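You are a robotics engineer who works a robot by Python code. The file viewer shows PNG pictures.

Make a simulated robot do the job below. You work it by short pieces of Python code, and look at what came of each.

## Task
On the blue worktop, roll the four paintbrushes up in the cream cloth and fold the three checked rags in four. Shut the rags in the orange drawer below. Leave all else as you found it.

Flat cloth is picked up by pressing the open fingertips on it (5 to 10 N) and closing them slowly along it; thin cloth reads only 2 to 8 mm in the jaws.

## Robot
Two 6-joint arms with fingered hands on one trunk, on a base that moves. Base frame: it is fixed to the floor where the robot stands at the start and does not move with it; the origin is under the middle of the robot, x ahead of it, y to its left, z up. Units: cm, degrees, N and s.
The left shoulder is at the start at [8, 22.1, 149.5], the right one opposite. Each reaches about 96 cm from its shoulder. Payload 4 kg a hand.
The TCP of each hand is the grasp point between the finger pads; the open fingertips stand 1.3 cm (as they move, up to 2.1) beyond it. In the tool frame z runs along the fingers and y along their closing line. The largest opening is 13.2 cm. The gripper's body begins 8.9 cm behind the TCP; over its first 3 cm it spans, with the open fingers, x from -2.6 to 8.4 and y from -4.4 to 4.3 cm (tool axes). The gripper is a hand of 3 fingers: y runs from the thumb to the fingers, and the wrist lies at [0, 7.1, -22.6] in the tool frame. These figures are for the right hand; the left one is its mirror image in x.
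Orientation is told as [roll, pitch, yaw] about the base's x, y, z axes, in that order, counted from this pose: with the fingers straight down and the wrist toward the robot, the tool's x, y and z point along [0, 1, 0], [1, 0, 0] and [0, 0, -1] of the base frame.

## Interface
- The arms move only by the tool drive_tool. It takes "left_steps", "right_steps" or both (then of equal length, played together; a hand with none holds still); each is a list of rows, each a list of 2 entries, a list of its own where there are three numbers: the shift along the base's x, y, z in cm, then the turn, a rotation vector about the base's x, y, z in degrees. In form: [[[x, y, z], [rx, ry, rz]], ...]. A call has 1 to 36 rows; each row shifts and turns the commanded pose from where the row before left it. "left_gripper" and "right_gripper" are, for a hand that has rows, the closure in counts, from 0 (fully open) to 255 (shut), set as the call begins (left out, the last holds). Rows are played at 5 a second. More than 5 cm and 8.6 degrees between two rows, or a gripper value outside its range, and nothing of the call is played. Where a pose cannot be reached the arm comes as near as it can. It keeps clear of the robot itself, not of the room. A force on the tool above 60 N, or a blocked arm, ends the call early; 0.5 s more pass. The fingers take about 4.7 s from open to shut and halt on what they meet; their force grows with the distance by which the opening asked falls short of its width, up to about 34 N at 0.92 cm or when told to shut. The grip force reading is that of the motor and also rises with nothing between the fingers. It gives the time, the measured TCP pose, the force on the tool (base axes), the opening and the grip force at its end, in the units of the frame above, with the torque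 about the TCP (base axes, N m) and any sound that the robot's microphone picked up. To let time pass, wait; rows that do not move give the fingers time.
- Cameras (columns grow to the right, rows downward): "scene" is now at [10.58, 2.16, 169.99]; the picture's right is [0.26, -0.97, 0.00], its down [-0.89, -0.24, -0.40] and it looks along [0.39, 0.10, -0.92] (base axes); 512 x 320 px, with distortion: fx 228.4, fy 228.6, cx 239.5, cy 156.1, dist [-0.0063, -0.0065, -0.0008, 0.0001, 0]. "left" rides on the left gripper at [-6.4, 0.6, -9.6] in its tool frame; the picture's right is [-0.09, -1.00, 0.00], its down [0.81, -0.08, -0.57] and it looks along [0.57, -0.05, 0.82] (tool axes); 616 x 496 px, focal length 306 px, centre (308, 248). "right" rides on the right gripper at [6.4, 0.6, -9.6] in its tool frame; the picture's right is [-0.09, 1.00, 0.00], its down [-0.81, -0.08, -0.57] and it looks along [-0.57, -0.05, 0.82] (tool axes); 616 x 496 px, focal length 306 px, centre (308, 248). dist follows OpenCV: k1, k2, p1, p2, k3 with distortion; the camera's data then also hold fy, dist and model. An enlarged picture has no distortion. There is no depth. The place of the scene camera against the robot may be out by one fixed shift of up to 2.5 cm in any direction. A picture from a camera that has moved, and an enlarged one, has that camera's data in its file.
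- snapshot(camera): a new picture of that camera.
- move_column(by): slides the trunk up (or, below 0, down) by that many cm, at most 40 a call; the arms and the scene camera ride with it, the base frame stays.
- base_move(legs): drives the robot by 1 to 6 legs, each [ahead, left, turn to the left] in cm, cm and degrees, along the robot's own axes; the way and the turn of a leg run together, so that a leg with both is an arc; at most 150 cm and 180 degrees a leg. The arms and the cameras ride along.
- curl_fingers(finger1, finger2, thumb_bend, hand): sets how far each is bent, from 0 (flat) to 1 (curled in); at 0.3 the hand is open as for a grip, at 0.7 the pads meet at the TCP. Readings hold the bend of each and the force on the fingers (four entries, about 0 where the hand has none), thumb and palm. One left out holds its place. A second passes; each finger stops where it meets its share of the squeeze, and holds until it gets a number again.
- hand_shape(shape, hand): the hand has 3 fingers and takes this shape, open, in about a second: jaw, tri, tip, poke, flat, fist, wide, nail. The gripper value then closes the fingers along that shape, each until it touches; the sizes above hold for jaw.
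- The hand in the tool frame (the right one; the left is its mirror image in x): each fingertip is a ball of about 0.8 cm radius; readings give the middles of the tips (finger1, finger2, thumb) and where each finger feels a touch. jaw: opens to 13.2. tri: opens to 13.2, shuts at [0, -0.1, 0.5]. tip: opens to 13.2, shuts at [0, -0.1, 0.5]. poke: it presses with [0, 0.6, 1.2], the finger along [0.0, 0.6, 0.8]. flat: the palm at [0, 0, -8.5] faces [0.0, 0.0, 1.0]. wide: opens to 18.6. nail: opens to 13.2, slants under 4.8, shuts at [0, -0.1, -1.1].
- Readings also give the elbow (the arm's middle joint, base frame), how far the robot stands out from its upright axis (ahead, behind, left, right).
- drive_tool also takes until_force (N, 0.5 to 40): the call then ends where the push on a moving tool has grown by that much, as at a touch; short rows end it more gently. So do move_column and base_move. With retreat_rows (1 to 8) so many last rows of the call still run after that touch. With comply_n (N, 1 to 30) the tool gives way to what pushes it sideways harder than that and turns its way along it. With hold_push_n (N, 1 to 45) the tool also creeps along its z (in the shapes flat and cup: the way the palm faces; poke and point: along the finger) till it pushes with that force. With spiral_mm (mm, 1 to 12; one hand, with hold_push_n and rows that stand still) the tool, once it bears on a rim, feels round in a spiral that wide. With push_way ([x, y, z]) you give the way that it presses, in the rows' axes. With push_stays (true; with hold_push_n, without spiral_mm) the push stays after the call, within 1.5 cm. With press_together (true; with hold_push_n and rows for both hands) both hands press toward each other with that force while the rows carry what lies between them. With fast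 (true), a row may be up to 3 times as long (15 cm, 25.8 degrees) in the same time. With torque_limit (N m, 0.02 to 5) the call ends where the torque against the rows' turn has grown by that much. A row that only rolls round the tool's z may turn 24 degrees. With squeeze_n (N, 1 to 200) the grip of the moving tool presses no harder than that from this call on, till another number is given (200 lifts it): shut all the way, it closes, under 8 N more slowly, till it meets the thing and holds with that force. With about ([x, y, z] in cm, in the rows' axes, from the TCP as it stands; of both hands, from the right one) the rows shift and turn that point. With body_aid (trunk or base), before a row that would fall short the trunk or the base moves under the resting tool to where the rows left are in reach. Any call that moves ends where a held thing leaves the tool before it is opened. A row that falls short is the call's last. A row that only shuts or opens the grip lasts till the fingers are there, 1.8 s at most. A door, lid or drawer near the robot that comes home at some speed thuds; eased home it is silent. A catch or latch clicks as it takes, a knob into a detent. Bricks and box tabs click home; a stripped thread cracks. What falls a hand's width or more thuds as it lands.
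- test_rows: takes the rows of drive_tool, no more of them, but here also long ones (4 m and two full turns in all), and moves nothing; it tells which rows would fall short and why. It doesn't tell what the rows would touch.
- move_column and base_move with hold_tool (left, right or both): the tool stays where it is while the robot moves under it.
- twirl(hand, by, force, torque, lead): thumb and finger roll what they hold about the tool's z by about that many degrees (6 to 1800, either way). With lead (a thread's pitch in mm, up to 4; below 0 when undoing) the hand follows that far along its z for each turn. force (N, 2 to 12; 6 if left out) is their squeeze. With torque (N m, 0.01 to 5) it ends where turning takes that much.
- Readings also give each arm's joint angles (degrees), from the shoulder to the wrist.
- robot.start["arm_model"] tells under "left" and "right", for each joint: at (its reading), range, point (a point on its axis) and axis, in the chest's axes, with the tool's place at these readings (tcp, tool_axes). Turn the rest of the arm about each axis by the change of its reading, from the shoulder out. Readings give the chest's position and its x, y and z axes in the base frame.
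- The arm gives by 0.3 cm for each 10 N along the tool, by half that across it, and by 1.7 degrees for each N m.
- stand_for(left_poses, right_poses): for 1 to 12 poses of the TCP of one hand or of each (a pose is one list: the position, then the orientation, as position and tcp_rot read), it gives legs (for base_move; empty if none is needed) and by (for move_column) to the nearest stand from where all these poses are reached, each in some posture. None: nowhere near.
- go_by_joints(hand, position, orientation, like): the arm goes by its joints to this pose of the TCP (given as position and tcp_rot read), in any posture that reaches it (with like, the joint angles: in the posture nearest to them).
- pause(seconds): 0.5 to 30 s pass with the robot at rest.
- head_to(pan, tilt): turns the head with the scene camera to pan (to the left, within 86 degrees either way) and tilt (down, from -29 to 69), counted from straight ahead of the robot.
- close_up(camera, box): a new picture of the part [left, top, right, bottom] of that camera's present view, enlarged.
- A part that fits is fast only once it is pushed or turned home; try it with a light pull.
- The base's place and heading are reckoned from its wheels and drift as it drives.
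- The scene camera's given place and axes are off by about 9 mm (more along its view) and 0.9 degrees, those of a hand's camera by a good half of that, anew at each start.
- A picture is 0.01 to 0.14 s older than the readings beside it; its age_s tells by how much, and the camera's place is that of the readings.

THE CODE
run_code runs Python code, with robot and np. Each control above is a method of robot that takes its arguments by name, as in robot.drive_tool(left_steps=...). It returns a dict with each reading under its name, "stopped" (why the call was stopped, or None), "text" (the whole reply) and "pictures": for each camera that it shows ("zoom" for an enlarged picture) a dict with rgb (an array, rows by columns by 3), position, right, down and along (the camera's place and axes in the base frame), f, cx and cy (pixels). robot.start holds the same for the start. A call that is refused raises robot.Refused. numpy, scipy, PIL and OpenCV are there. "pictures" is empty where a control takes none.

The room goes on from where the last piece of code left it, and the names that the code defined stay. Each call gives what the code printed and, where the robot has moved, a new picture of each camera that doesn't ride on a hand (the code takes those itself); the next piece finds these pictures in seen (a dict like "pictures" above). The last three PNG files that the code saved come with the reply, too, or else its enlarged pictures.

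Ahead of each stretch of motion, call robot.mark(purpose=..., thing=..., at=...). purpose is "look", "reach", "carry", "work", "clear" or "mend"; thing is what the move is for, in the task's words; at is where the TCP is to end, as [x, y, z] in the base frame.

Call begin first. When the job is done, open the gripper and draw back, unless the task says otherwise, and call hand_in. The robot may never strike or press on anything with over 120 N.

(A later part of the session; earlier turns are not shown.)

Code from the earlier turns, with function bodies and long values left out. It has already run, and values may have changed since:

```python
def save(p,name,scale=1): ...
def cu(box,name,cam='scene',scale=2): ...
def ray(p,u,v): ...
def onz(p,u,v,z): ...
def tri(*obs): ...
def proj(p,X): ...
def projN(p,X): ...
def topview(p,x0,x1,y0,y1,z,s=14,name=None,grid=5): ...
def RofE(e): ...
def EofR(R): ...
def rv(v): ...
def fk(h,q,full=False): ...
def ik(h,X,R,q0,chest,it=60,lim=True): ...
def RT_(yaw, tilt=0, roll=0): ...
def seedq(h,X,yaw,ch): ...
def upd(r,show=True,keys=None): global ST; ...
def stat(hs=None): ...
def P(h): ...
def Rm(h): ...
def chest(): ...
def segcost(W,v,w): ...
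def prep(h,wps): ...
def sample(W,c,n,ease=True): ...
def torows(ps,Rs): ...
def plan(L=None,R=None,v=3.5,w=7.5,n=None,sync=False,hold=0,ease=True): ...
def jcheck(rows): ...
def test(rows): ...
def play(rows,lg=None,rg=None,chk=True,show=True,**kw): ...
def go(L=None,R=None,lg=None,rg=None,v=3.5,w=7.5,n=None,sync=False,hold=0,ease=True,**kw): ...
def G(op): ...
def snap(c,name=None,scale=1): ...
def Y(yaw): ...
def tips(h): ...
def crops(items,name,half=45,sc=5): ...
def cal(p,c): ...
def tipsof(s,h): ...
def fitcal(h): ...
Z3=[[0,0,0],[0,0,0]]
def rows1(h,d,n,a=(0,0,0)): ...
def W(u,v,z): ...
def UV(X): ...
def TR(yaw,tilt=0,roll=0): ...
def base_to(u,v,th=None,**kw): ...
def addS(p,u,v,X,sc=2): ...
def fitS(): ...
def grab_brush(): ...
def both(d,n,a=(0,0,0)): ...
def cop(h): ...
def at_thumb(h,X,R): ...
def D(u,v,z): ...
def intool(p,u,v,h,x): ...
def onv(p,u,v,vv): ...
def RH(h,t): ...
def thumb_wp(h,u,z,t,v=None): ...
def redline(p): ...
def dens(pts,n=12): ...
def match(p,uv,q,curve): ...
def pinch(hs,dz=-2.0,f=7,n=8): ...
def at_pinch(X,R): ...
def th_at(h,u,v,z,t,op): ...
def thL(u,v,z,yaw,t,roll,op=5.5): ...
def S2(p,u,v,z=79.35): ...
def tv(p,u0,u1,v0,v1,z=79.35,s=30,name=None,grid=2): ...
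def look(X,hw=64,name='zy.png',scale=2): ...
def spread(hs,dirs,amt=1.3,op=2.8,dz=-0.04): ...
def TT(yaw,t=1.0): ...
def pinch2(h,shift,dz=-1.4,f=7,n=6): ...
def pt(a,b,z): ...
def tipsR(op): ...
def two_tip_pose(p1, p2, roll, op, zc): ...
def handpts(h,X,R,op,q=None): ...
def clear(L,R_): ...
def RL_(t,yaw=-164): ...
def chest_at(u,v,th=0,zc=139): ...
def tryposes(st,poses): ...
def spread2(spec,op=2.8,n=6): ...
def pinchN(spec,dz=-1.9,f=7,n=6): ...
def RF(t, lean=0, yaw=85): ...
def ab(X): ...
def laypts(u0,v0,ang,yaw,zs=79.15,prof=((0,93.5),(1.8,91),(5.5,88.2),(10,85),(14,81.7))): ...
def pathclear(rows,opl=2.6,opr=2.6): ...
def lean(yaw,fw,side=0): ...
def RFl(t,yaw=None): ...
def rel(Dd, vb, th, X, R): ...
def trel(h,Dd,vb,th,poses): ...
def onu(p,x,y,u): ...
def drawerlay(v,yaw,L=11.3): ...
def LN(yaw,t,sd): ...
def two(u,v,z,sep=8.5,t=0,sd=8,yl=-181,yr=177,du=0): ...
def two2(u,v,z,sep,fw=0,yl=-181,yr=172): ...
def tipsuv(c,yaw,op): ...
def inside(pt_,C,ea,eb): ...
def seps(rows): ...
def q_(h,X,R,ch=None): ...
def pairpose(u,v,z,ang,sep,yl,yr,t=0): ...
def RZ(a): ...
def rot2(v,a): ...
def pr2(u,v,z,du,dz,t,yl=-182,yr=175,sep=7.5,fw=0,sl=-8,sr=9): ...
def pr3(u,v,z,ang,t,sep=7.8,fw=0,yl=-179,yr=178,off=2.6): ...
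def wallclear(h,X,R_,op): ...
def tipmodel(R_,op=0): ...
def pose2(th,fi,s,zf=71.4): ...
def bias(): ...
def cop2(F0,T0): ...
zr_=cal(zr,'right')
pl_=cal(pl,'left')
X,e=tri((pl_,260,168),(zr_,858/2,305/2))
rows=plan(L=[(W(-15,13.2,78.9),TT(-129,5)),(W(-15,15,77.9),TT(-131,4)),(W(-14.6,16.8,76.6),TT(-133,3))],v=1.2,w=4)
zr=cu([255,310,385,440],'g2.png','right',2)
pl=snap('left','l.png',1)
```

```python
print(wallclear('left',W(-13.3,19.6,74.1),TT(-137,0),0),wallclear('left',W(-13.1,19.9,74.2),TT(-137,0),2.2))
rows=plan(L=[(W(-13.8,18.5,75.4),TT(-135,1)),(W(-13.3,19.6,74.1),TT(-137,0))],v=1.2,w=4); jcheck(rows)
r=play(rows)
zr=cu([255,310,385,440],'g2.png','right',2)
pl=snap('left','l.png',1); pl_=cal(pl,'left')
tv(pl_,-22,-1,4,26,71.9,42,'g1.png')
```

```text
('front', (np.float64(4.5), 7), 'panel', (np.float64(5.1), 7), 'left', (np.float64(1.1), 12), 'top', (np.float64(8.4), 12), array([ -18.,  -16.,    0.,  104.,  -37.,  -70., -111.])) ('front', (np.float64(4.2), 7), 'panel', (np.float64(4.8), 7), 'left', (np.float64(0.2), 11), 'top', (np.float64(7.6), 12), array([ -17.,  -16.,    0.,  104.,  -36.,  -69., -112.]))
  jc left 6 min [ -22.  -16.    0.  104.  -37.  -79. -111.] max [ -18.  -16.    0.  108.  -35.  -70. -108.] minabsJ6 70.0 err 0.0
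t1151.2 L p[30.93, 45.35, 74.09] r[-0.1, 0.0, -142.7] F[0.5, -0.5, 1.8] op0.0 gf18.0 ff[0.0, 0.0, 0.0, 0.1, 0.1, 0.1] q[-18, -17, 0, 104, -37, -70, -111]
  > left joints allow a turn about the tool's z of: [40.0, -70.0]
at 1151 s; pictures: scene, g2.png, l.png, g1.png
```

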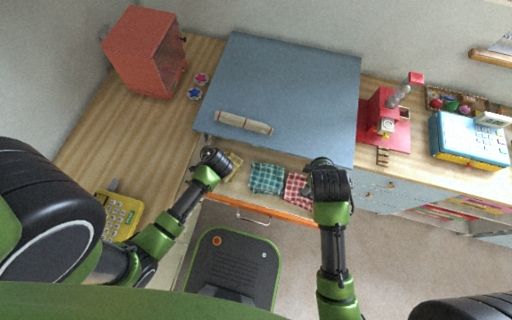

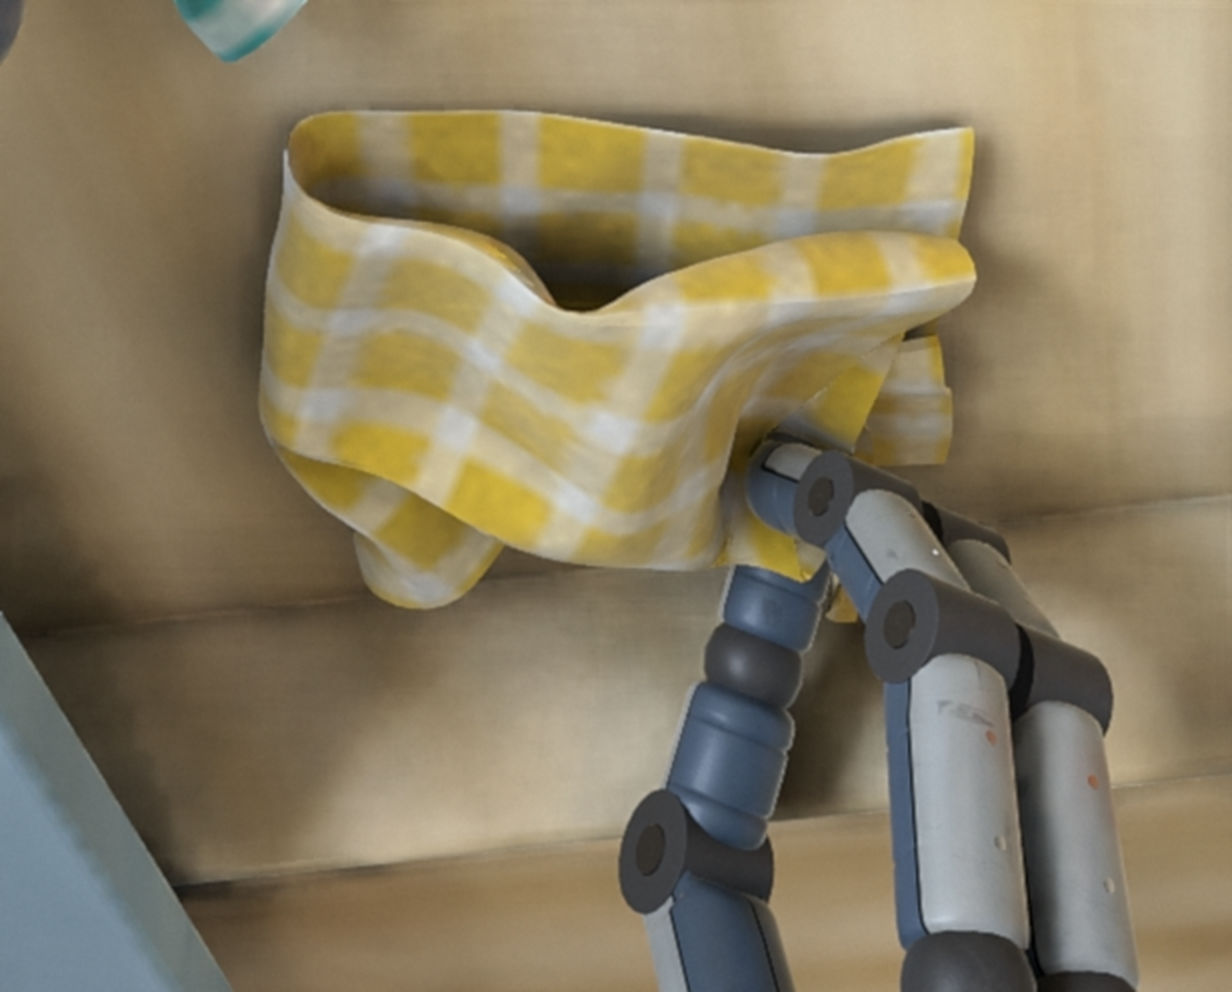

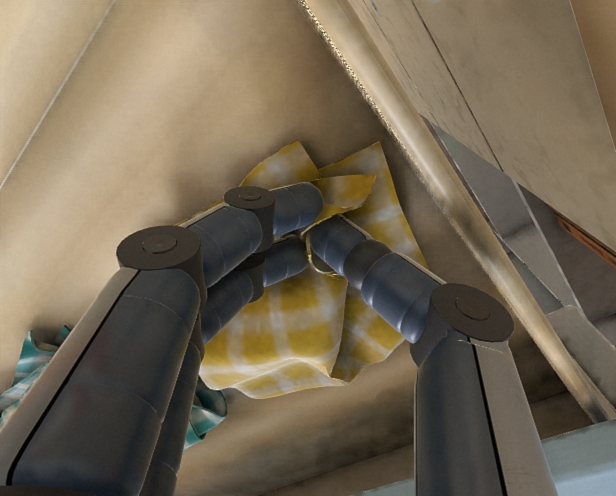

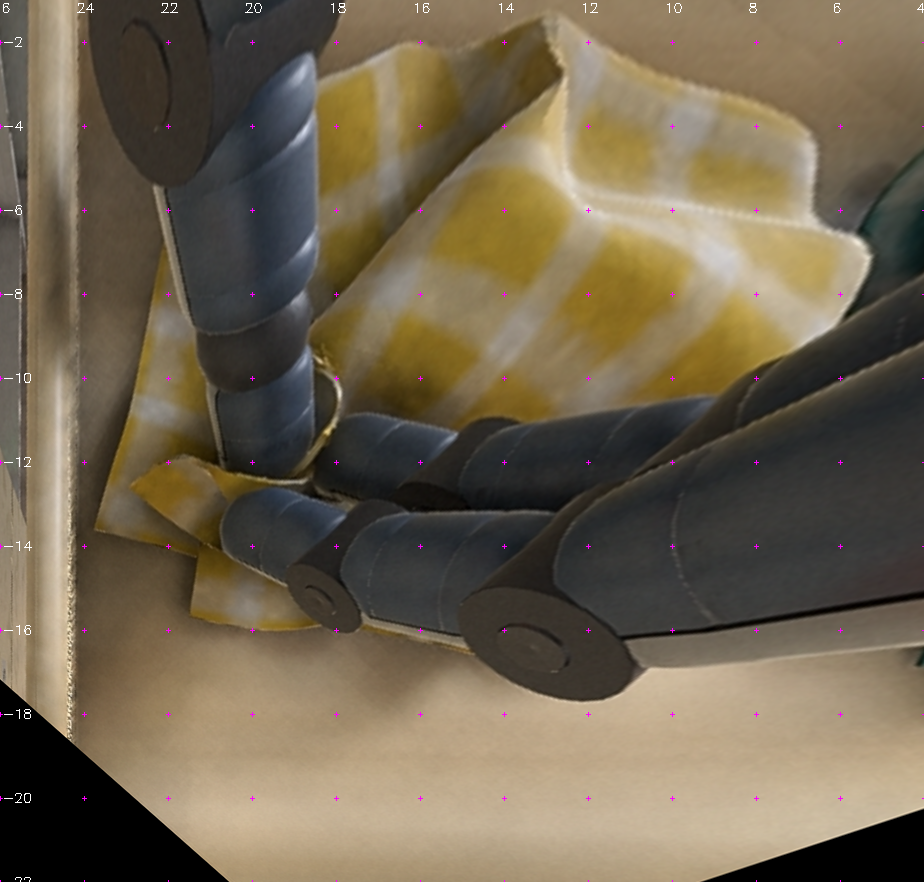

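```python
robot.mark(purpose='clear',thing='yellow checked rag',at=list(map(float,W(-8,22,85))))
play({'left':[[list(D(-0.15,-0.18,0.03)),[0,0,0]]]*4+[Z3]},lg=G(2.5),chk=False)
zr=cu([255,310,385,440],'g2.png','right',2)
pl=snap('left','l.png',1)
```

```text
t1152.3 L p[30.27, 44.75, 74.22] r[-0.1, 0.1, -142.7] F[0.4, -0.2, 1.0] op2.59 gf0.0 ff[0.0, 0.0, 0.1, 0.0, 0.0, 0.0] q[-20, -17, 0, 105, -37, -71, -110]
  > left joints allow a turn about the tool's z of: [40.0, -70.0]
at 1152 s; pictures: scene, g2.png, l.png
```

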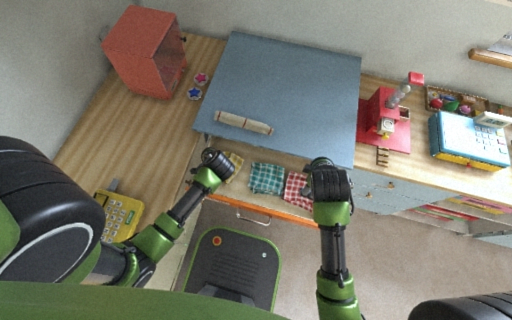

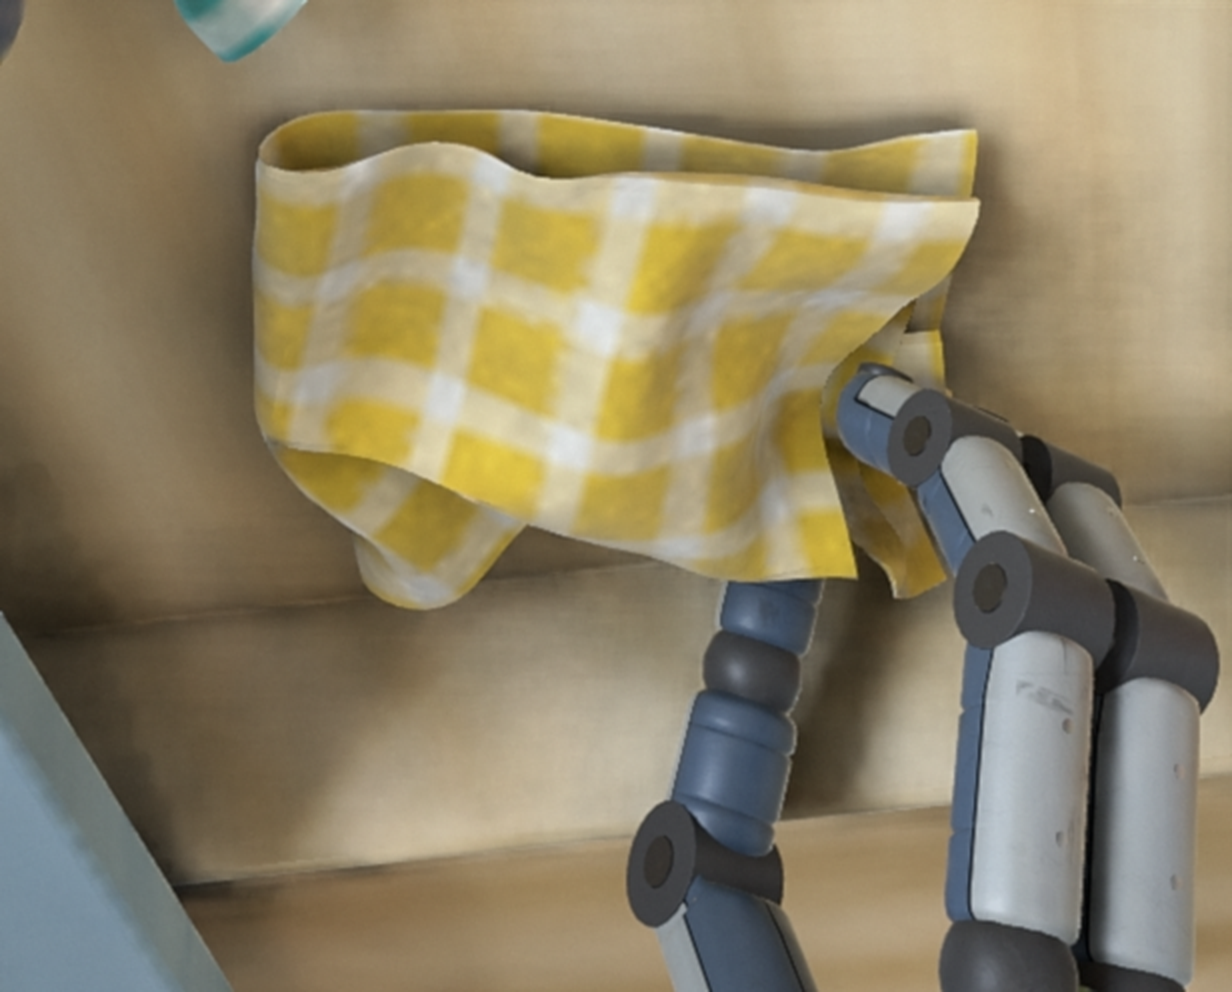

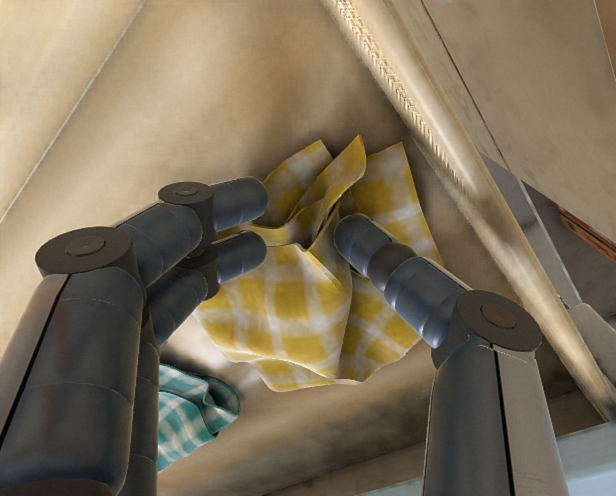

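```python
p0=UV(P('left'))
L=[(W(p0[0],p0[1]+0.1,77),Rm('left')),(W(-12.5,20.5,81),TT(-146,0)),(W(-9,23,85),TT(-160,0))]
rows=plan(L=L,v=2.4,w=6); jcheck(rows)
r=play(rows)
zr=cu([255,310,385,440],'g2.png','right',2)
pl=snap('left','l.png',1); pl_=cal(pl,'left')
z=look(W(-10,16,73),32,'g0.png'); pz=cal(z,'scene')
```

```text
jc left 8 min [ -20.  -18.    0.  106.  -37.  -74. -154.] max [  -5.  -14.    0.  120.  -17.  -70. -111.] minabsJ6 70.0 err 0.0
t1154.3 L p[35.64, 48.27, 85.02] r[0.0, -0.2, -165.5] F[0.1, -0.7, 0.6] op2.56 gf0.0 ff[0.0, 0.1, 0.0, 0.1, 0.1, 0.1] q[-5, -14, 0, 120, -17, -70, -154]
  > left joints allow a turn about the tool's z of: [10.0, -70.0]
at 1154 s; pictures: scene, g2.png, l.png, g0.png
```

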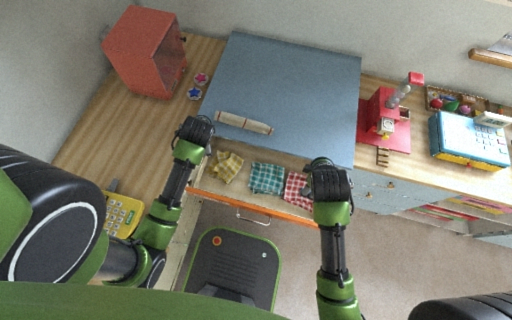

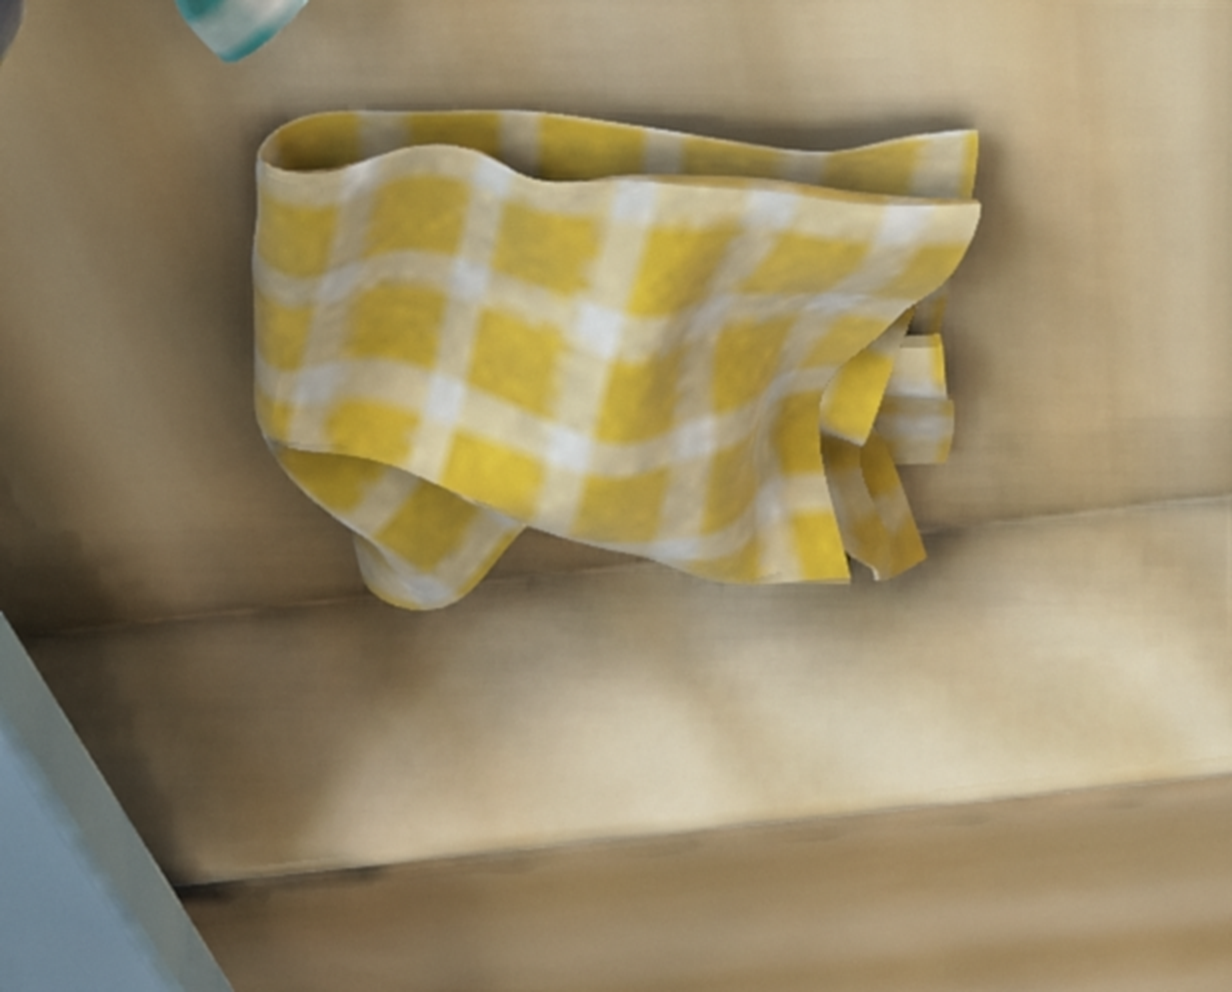

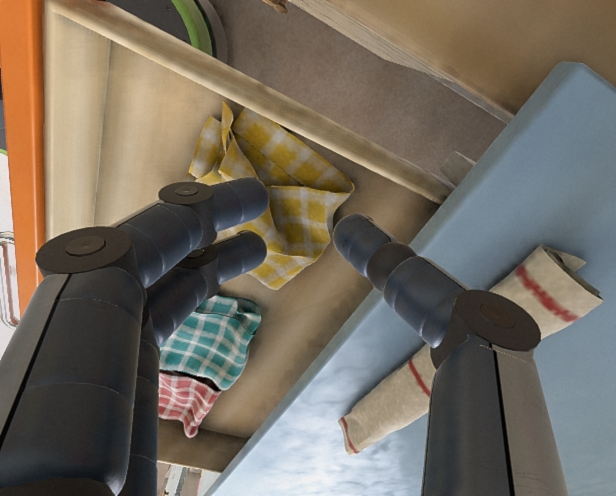

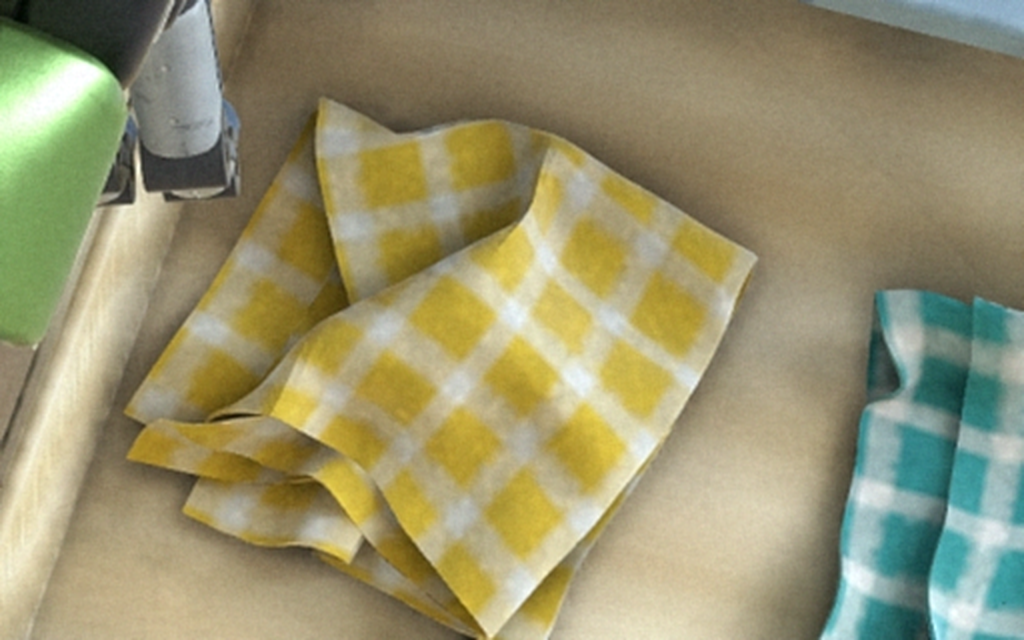

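```python
zl=cu([170,85,380,300],'g0.png','left',2)
z=look(W(-11,17,73),30,'g2.png'); pz=cal(z,'scene')
tv(pz,-21,-1,6,26,72.5,45,'g1.png')
```

```text
at 1154 s; pictures: g0.png, g2.png, g1.png
```

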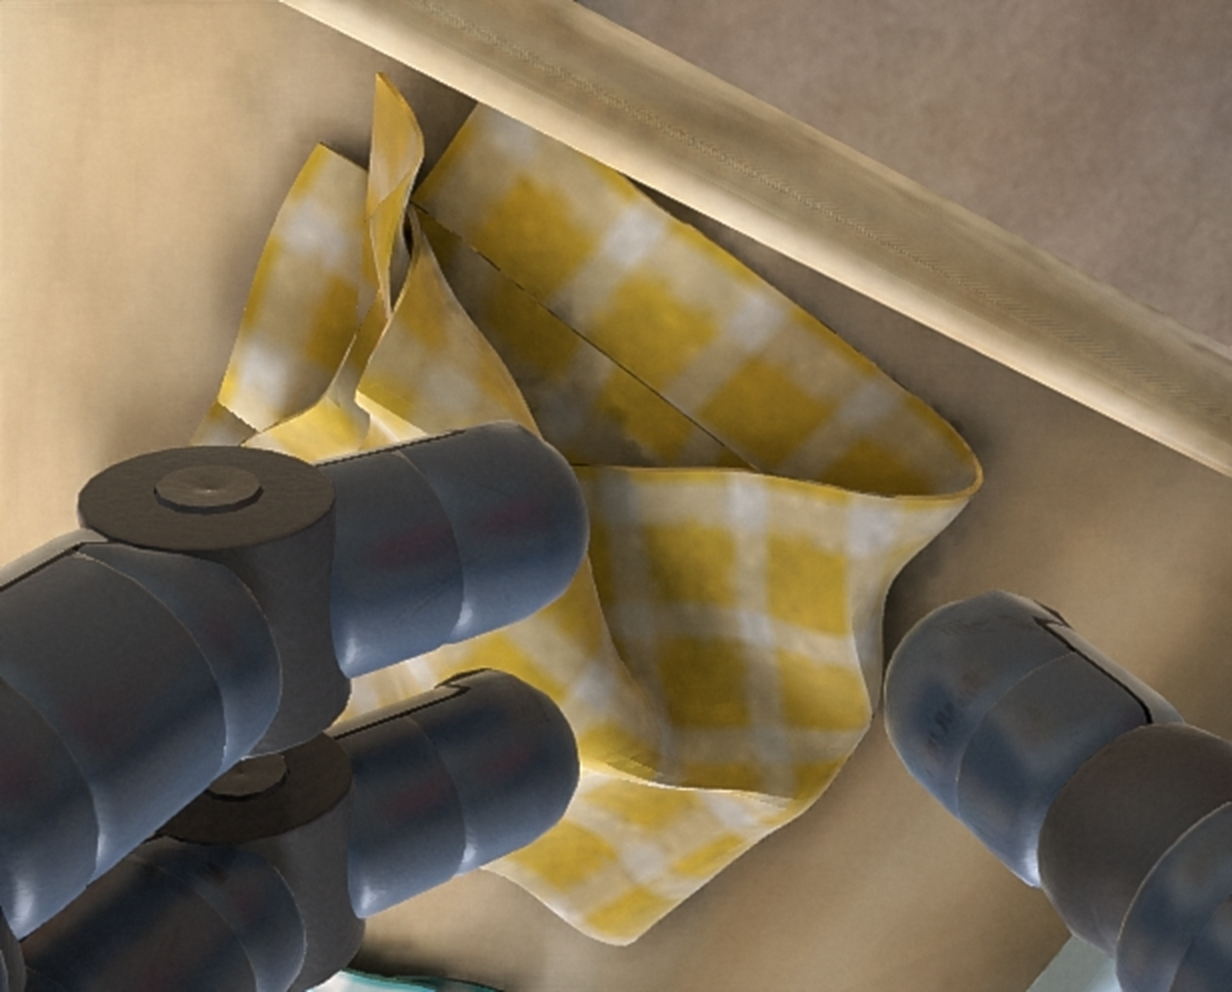

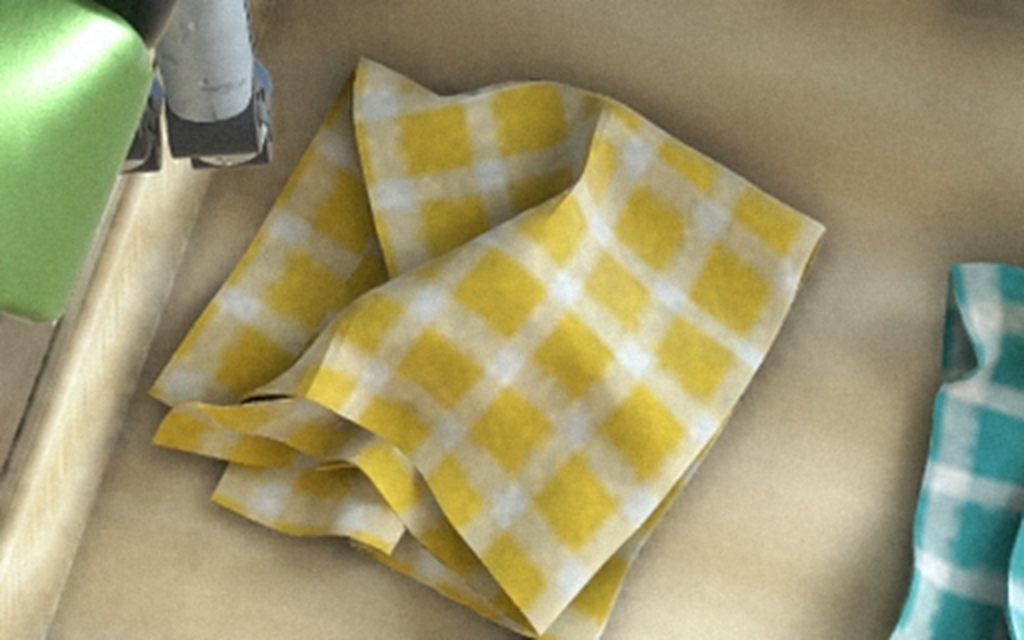

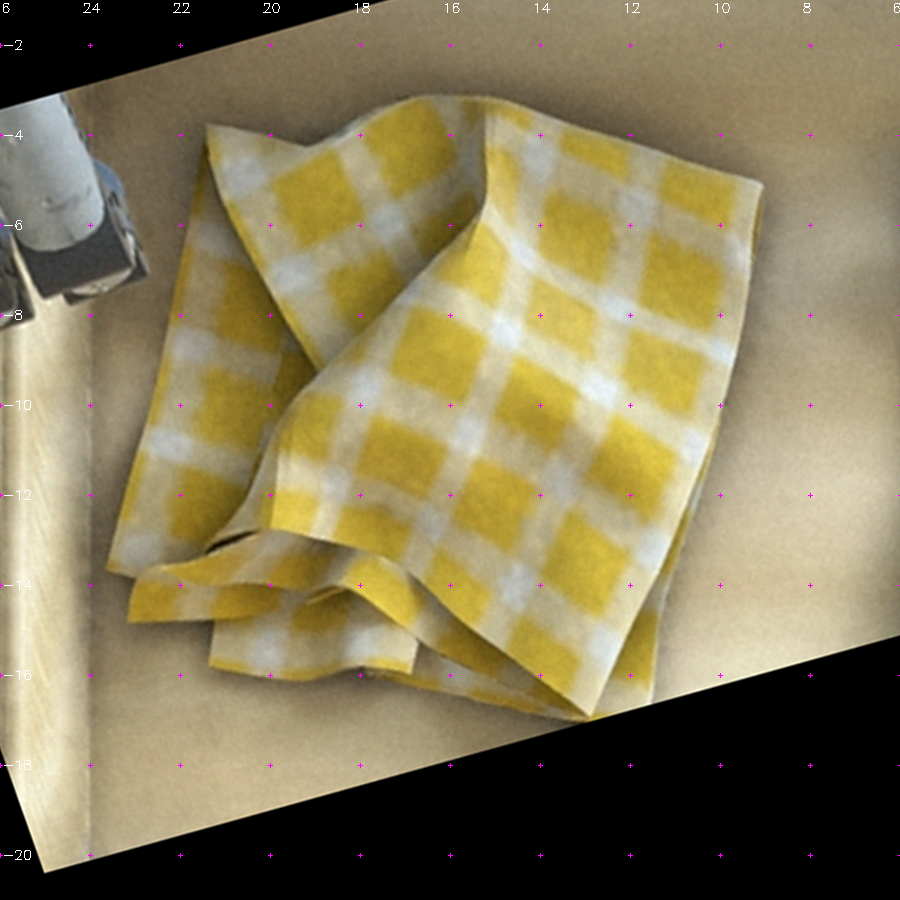

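```python
zl_=cal(zl,'left'); zr_=cal(zr,'right')
def T2(n,*o):
    X,e=tri(*[(p,x/2,y/2) for p,x,y in o]); print(n,UV(X),np.round(e,2)); return UV(X)
T2('ridge near',(pz,309,397),(zr_,849,581),(zl_,357,397))
T2('ridge mid',(pz,385,280),(zr_,700,577))
T2('ridge far',(pz,578,185),(zr_,395,452))
T2('ridge far L',(pz,578,185),(zl_,660,785))
T2('spineL',(pz,360,58),(zl_,982,478))
T2('left edge',(pz,375,215),(zl_,690,468))
T2('D corner',(pz,153,442),(zl_,381,73),(zr_,926,558))
T2('C corner',(pz,243,402),(zl_,412,208))
T2('B',(pz,212,498),(zl_,321,144))
T2('F',(pz,538,635),(zr_,979,203))
T2('K',(pz,825,228),(zr_,258,160))
T2('Dwave',(pz,345,463),(zr_,866,445))
T2('Cedge mid',(pz,400,450),(zr_,822,410))
```

```text
ridge near [-13.59  19.4   75.43] [0.11 0.07 0.06]
ridge mid [-10.79  18.41  75.78] [0.23 0.23]
ridge far [-6.4  14.9  74.76] [0.16 0.16]
ridge far L [-6.84 14.85 75.21] [0.08 0.08]
spineL [-4.01 21.34 72.76] [0.06 0.06]
left edge [-8.41 19.63 73.59] [0.22 0.22]
D corner [-14.91  23.03  73.1 ] [0.09 0.08 0.05]
C corner [-13.7   21.36  73.22] [0.24 0.24]
B [-15.59  21.41  71.94] [0.04 0.04]
F [-16.93  12.91  72.72] [0.07 0.07]
K [-5.28  9.01 73.01] [0.05 0.05]
Dwave [-14.3   18.4   73.49] [0.1 0.1]
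Cedge mid [-13.64  17.25  73.43] [0.09 0.09]
at 1154 s; pictures: none, as the robot has not moved
```

```python
stat()
s1=snap('scene','s.png',2)
l1=snap('left','l.png',1.5)
g2=cu([255,310,385,440],'g2.png','right',2)
```

```text
t1154.3 L p[35.64, 48.27, 85.02] r[0.0, -0.2, -165.5] F[0.1, -0.7, 0.6] op2.56 gf0.0 ff[0.0, 0.1, 0.0, 0.1, 0.1, 0.1] q[-5, -14, 0, 120, -17, -70, -154]
t1154.3 R p[26.07, 12.08, 89.02] r[-0.4, 0.0, 168.5] F[-0.1, -0.7, -0.2] op2.39 gf0.1 ff[0.0, 0.1, 0.0, 0.1, 0.1, 0.0] q[-19, -21, 0, 133, -16, -74, -156]
at 1154 s; pictures: s.png, l.png, g2.png
```

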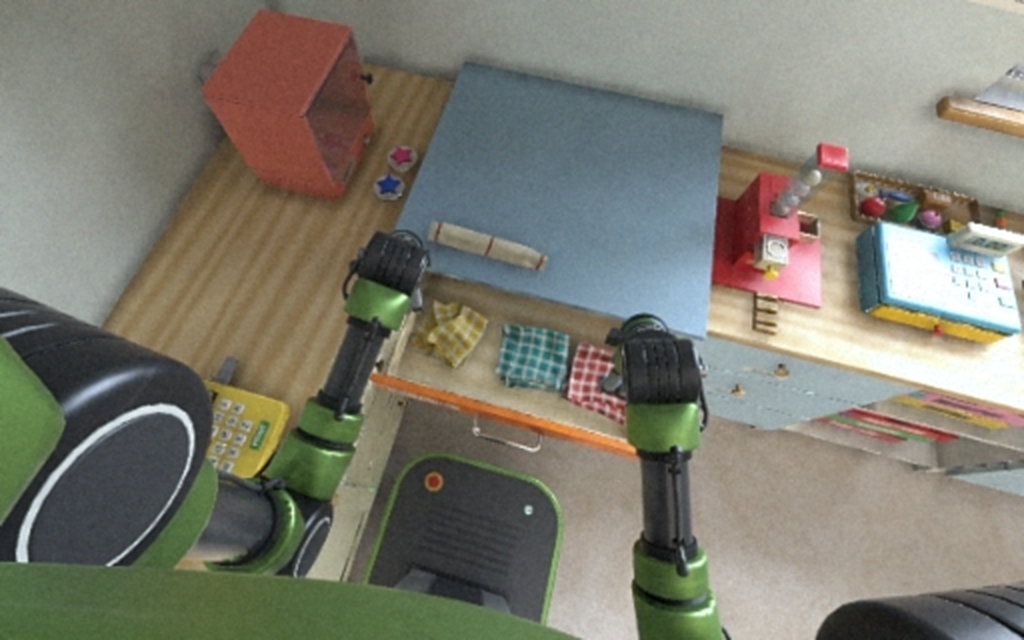

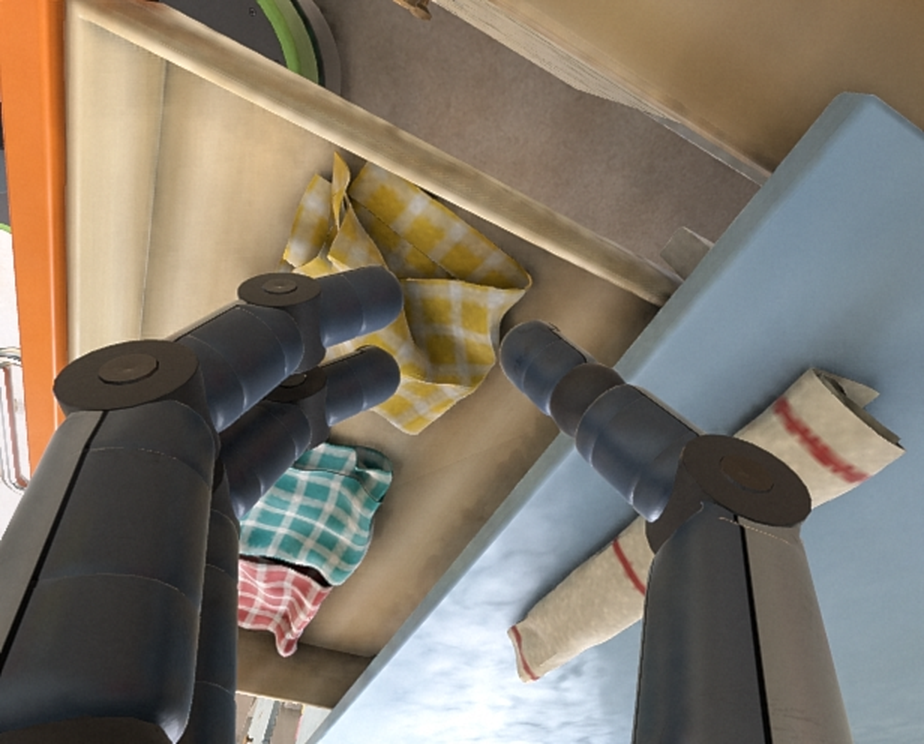

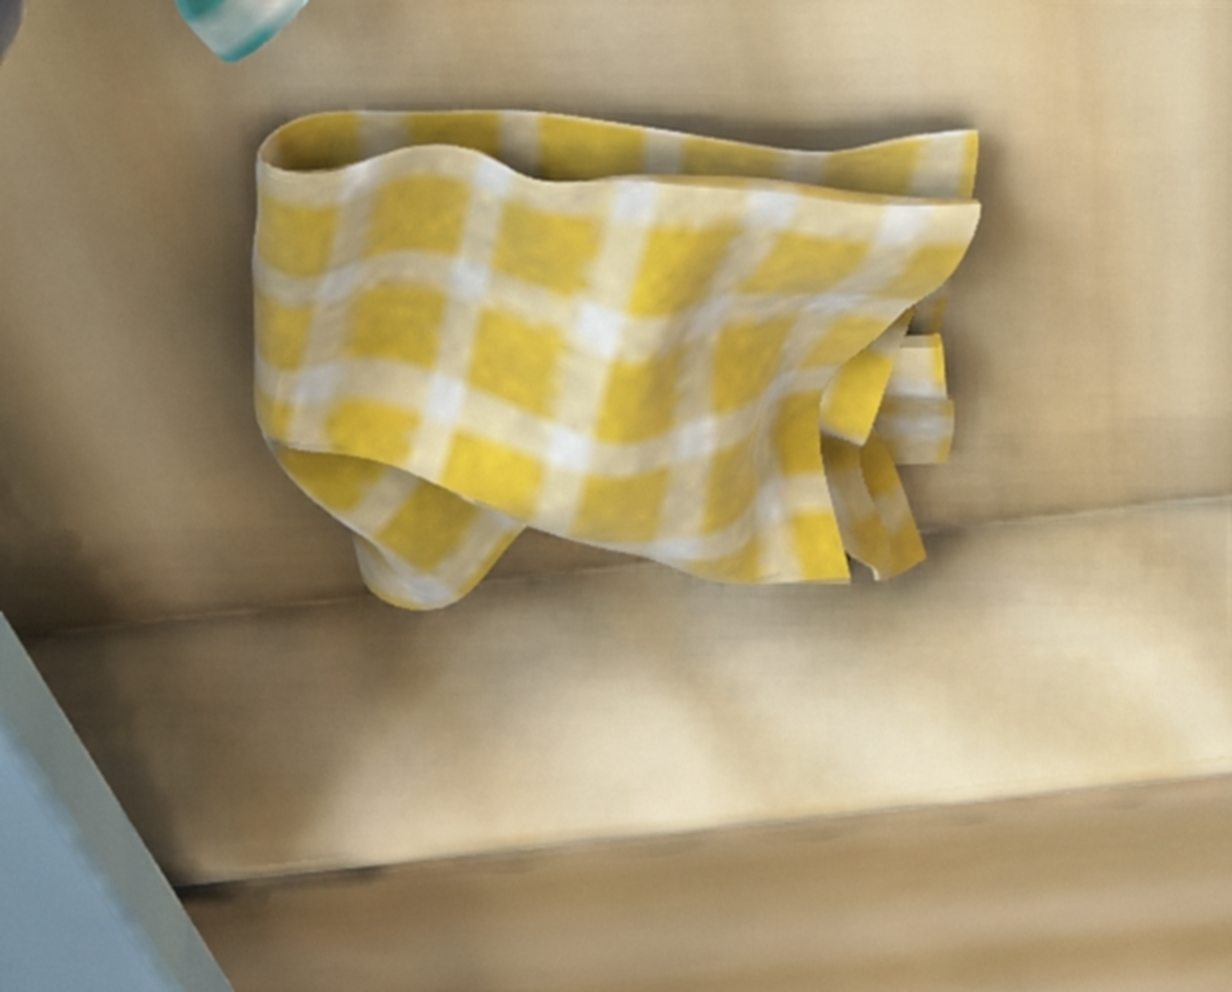

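```python
zy=look(W(-11,16,73),32,'zy.png')
zl=cu([170,85,380,300],'zl.png','left',2)
tv(zy,-22,0,5,27,73.0,40,'tv.png',2);
```

```text
at 1154 s; pictures: zy.png, zl.png, tv.png
```

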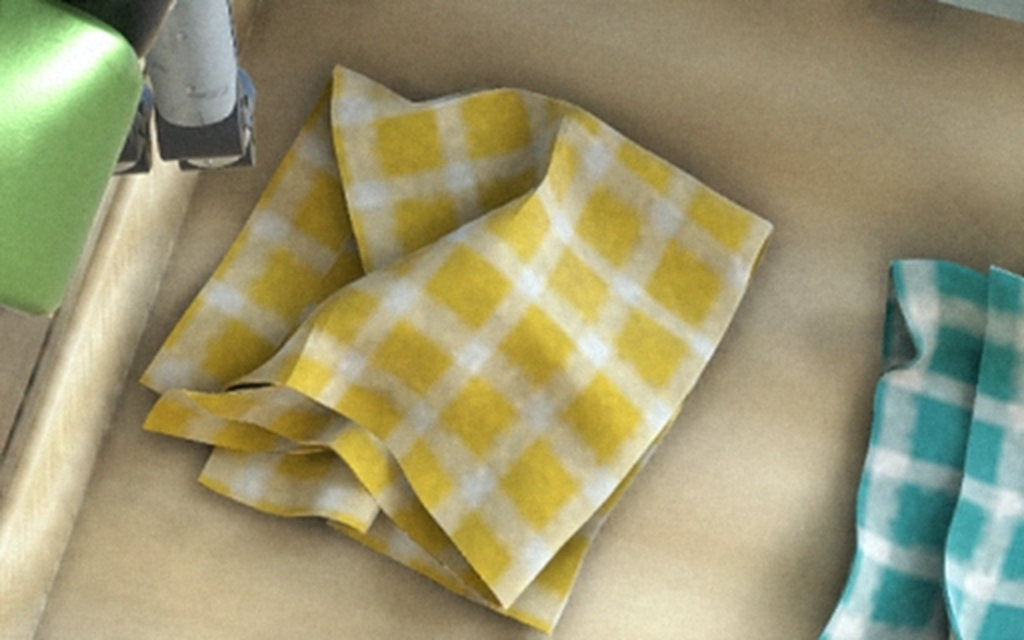

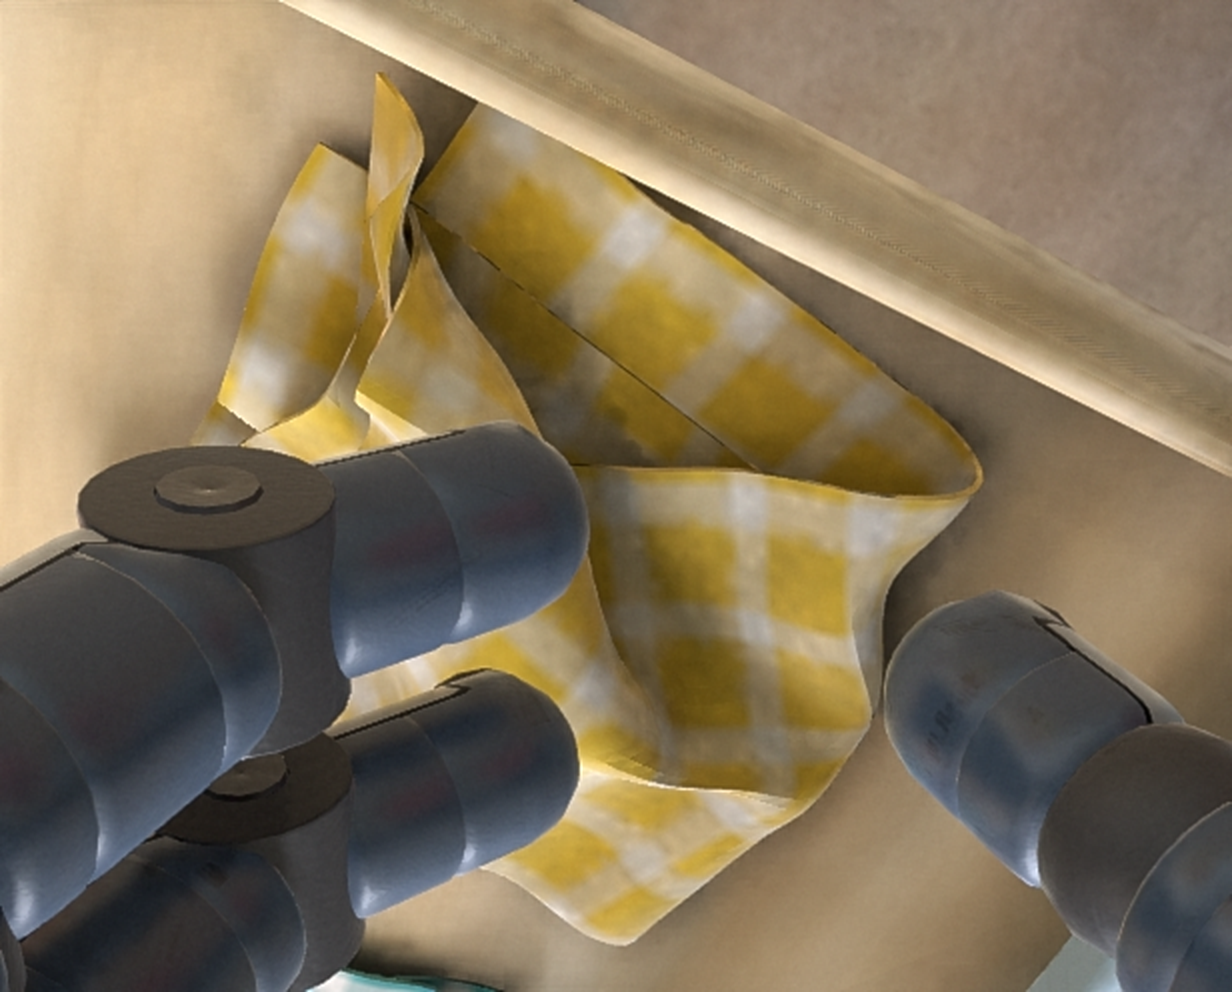

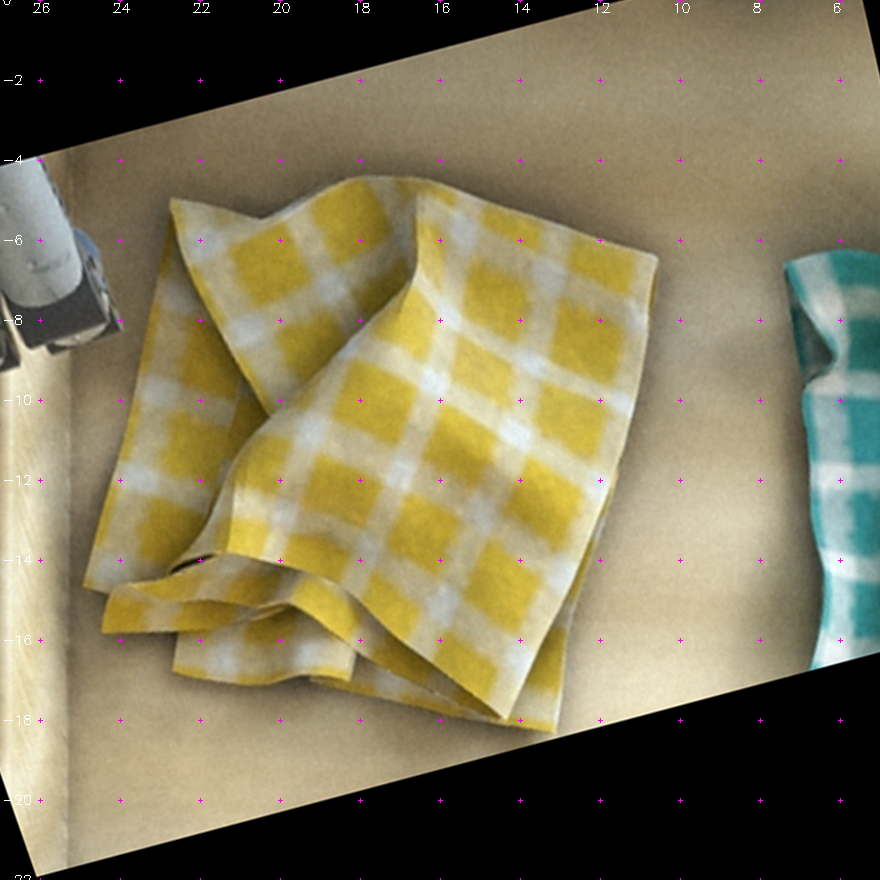

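```python
zc=cal(zy,'scene'); gc=cal(g2,'right'); lc=cal(zl,'left')
T2('F',(zc,505,608),(gc,979,203))
T2('E',(zc,551,632),(gc,977,130))
T2('K',(zc,773,226),(gc,260,160))
T2('x11',(zc,473,492),(gc,832,302))
T2('x12',(zc,533,420),(gc,715,312))
T2('x13',(zc,592,355),(gc,597,325))
T2('x22',(zc,472,358),(gc,690,440))
T2('x23',(zc,528,280),(gc,565,452))
T2('x21',(zc,410,425),(gc,795,385))
for yaw in (150,160,166,175):
    print(yaw,[q_('right',X,TT(yaw,0)) for X in ((-12.5,15.5,73.5),(-8,15,83),(-16,16,73.5))])
for yaw in (-175,-14,-25):
    print('L',yaw,[q_('left',X,TT(yaw,0)) for X in ((-12.5,15.5,73.5),(-8,15,83),(-16,16,73.5))])
```

```text
F [-16.94  12.91  72.72] [0.07 0.07]
E [-17.08  11.68  72.18] [0.06 0.06]
K [-5.3   9.04 72.99] [0.04 0.04]
x11 [-14.26  14.51  73.13] [0.17 0.17]
x12 [-12.27  13.5   73.77] [0.13 0.13]
x13 [-10.41  12.47  74.46] [0.15 0.15]
x22 [-11.49  15.28  74.96] [0.14 0.14]
x23 [-9.38 14.44 75.48] [0.06 0.06]
x21 [-13.21  16.48  73.4 ] [0.04 0.04]
150 [(array([-57.,  16.,   0.,  67., -40., -83., -87.]), 0.0), (array([ -53.,   18.,    0.,   80.,  -40.,  -91., -101.]), 0.0), (array([-61.,  14.,   0.,  70., -40., -86., -85.]), 0.0)]
160 [(array([-57.,  14.,   0.,  70., -40., -77., -96.]), 0.0), (array([ -52.,   16.,    0.,   82.,  -38.,  -86., -109.]), 0.0), (array([-61.,  12.,   0.,  73., -40., -80., -93.]), 0.0)]
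166 [(array([ -57.,   13.,    0.,   71.,  -39.,  -73., -101.]), 0.0), (array([ -52.,   15.,    0.,   84.,  -36.,  -82., -114.]), 0.0), (array([-61.,  10.,   0.,  74., -40., -77., -98.]), 0.0)]
175 [(array([ -56.,   11.,    0.,   74.,  -37.,  -68., -109.]), 0.0), (array([ -51.,   14.,    0.,   86.,  -33.,  -77., -123.]), 0.0), (array([ -61.,    9.,    0.,   77.,  -38.,  -71., -106.]), 0.0)]
L -175 [(array([ -18.,  -18.,    0.,  104.,  -19.,  -50., -149.]), 0.0), (array([ -17.,  -11.,    0.,  114.,  -15.,  -66., -157.]), 0.0), (array([ -20.,  -23.,    0.,  108.,  -21.,  -49., -146.]), 0.0)]
L -14 [(array([ -14.,    3.,    0.,   84.,   -0., -127.,   -0.]), 0.0), (array([ -13.,    9.,    0.,   92.,   -1., -141.,   -2.]), 0.0), (array([ -14.,   -2.,    0.,   90.,    0., -127.,    0.]), 0.0)]
L -25 [(array([ -15.,    3.,    0.,   84.,   -7., -126.,  -12.]), 0.0), (array([ -15.,    9.,    0.,   92.,  -10., -140.,  -16.]), 0.0), (array([ -16.,   -3.,    0.,   90.,   -7., -127.,  -11.]), 0.0)]
at 1154 s; pictures: none, as the robot has not moved
```

```python
for n,(x,y),z in [('A',(480,100),72.0),('Aedge',(417,188),72.0),('B',(320,145),72.1),('Bl1',(470,248),72.3),('Bl2',(600,345),72.3),('Bl3',(760,470),72.3),('Al',(620,178),72.0),('Al2',(800,300),72.0),('Bn',(220,400),72.1)]:
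    print(n,UV(onz(lc,x/2,y/2,z)))
T2('B',(zc,199,482),(lc,320,145))
T2('D',(zc,142,428),(lc,380,73))
T2('S',(zc,337,66),(lc,980,478))
T2('fl1',(zc,368,195),(lc,750,487))
T2('fl2',(zc,462,195),(lc,755,648))
T2('crest',(zc,290,385),(lc,356,395))
T2('A',(zc,140,380),(lc,480,98))
print(UV(lc['position']),UV(zc['position']))
for X in ((-12.6,20.5,73.3),(-12.6,20.5,78),(-9,16.5,84),(-14,20,73.5)):
    print(X,wallclear('left',W(*X),TT(-175,1),3.5))
```

```text
A [-13.59  23.04  72.  ]
Aedge [-14.05  21.43  72.  ]
B [-15.54  21.42  72.1 ]
Bl1 [-13.    21.03  72.3 ]
Bl2 [-10.62  20.49  72.3 ]
Bl3 [-7.37 19.67 72.3 ]
Al [-11.3   22.93  72.  ]
Al2 [-8.   22.47 72.  ]
Bn [-15.98  16.76  72.1 ]
B [-15.63  21.39  71.88] [0.06 0.06]
D [-14.93  23.02  72.87] [0.06 0.06]
S [-4.05 21.35 72.84] [0.07 0.07]
fl1 [-7.38 19.49 72.81] [0.1 0.1]
fl2 [-6.42 17.01 73.1 ] [0.29 0.29]
crest [-13.6   19.36  75.2 ] [0.02 0.02]
A [-13.64  23.41  72.89] [0.18 0.18]
[-11.28  28.82  94.63] [-41.32   3.39 160.9 ]
(-12.6, 20.5, 73.3) ('front', (np.float64(3.6), 7), 'panel', (np.float64(4.3), 7), 'left', (np.float64(1.3), 6), 'top', (np.float64(5.4), 12), array([  -7.,  -19.,    0.,  105.,  -10.,  -48., -163.]))
(-12.6, 20.5, 78) ('front', (np.float64(5.4), 6), 'panel', (np.float64(5.8), 6), 'left', (np.float64(1.6), 5), 'top', (np.float64(6.1), 12), array([  -7.,  -20.,    0.,  113.,   -9.,  -55., -165.]))
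(-9, 16.5, 84) ('front', (np.float64(12.0), 5), 'panel', (np.float64(12.0), 6), 'left', (np.float64(8.5), 5), 'top', (np.float64(6.4), 10), array([ -14.,  -13.,    0.,  117.,  -13.,  -68., -160.]))
(-14, 20, 73.5) ('front', (np.float64(2.3), 7), 'panel', (np.float64(2.9), 7), 'left', (np.float64(1.8), 6), 'top', (np.float64(6.8), 12), array([  -9.,  -21.,    0.,  106.,  -12.,  -48., -161.]))
at 1154 s; pictures: none, as the robot has not moved
```

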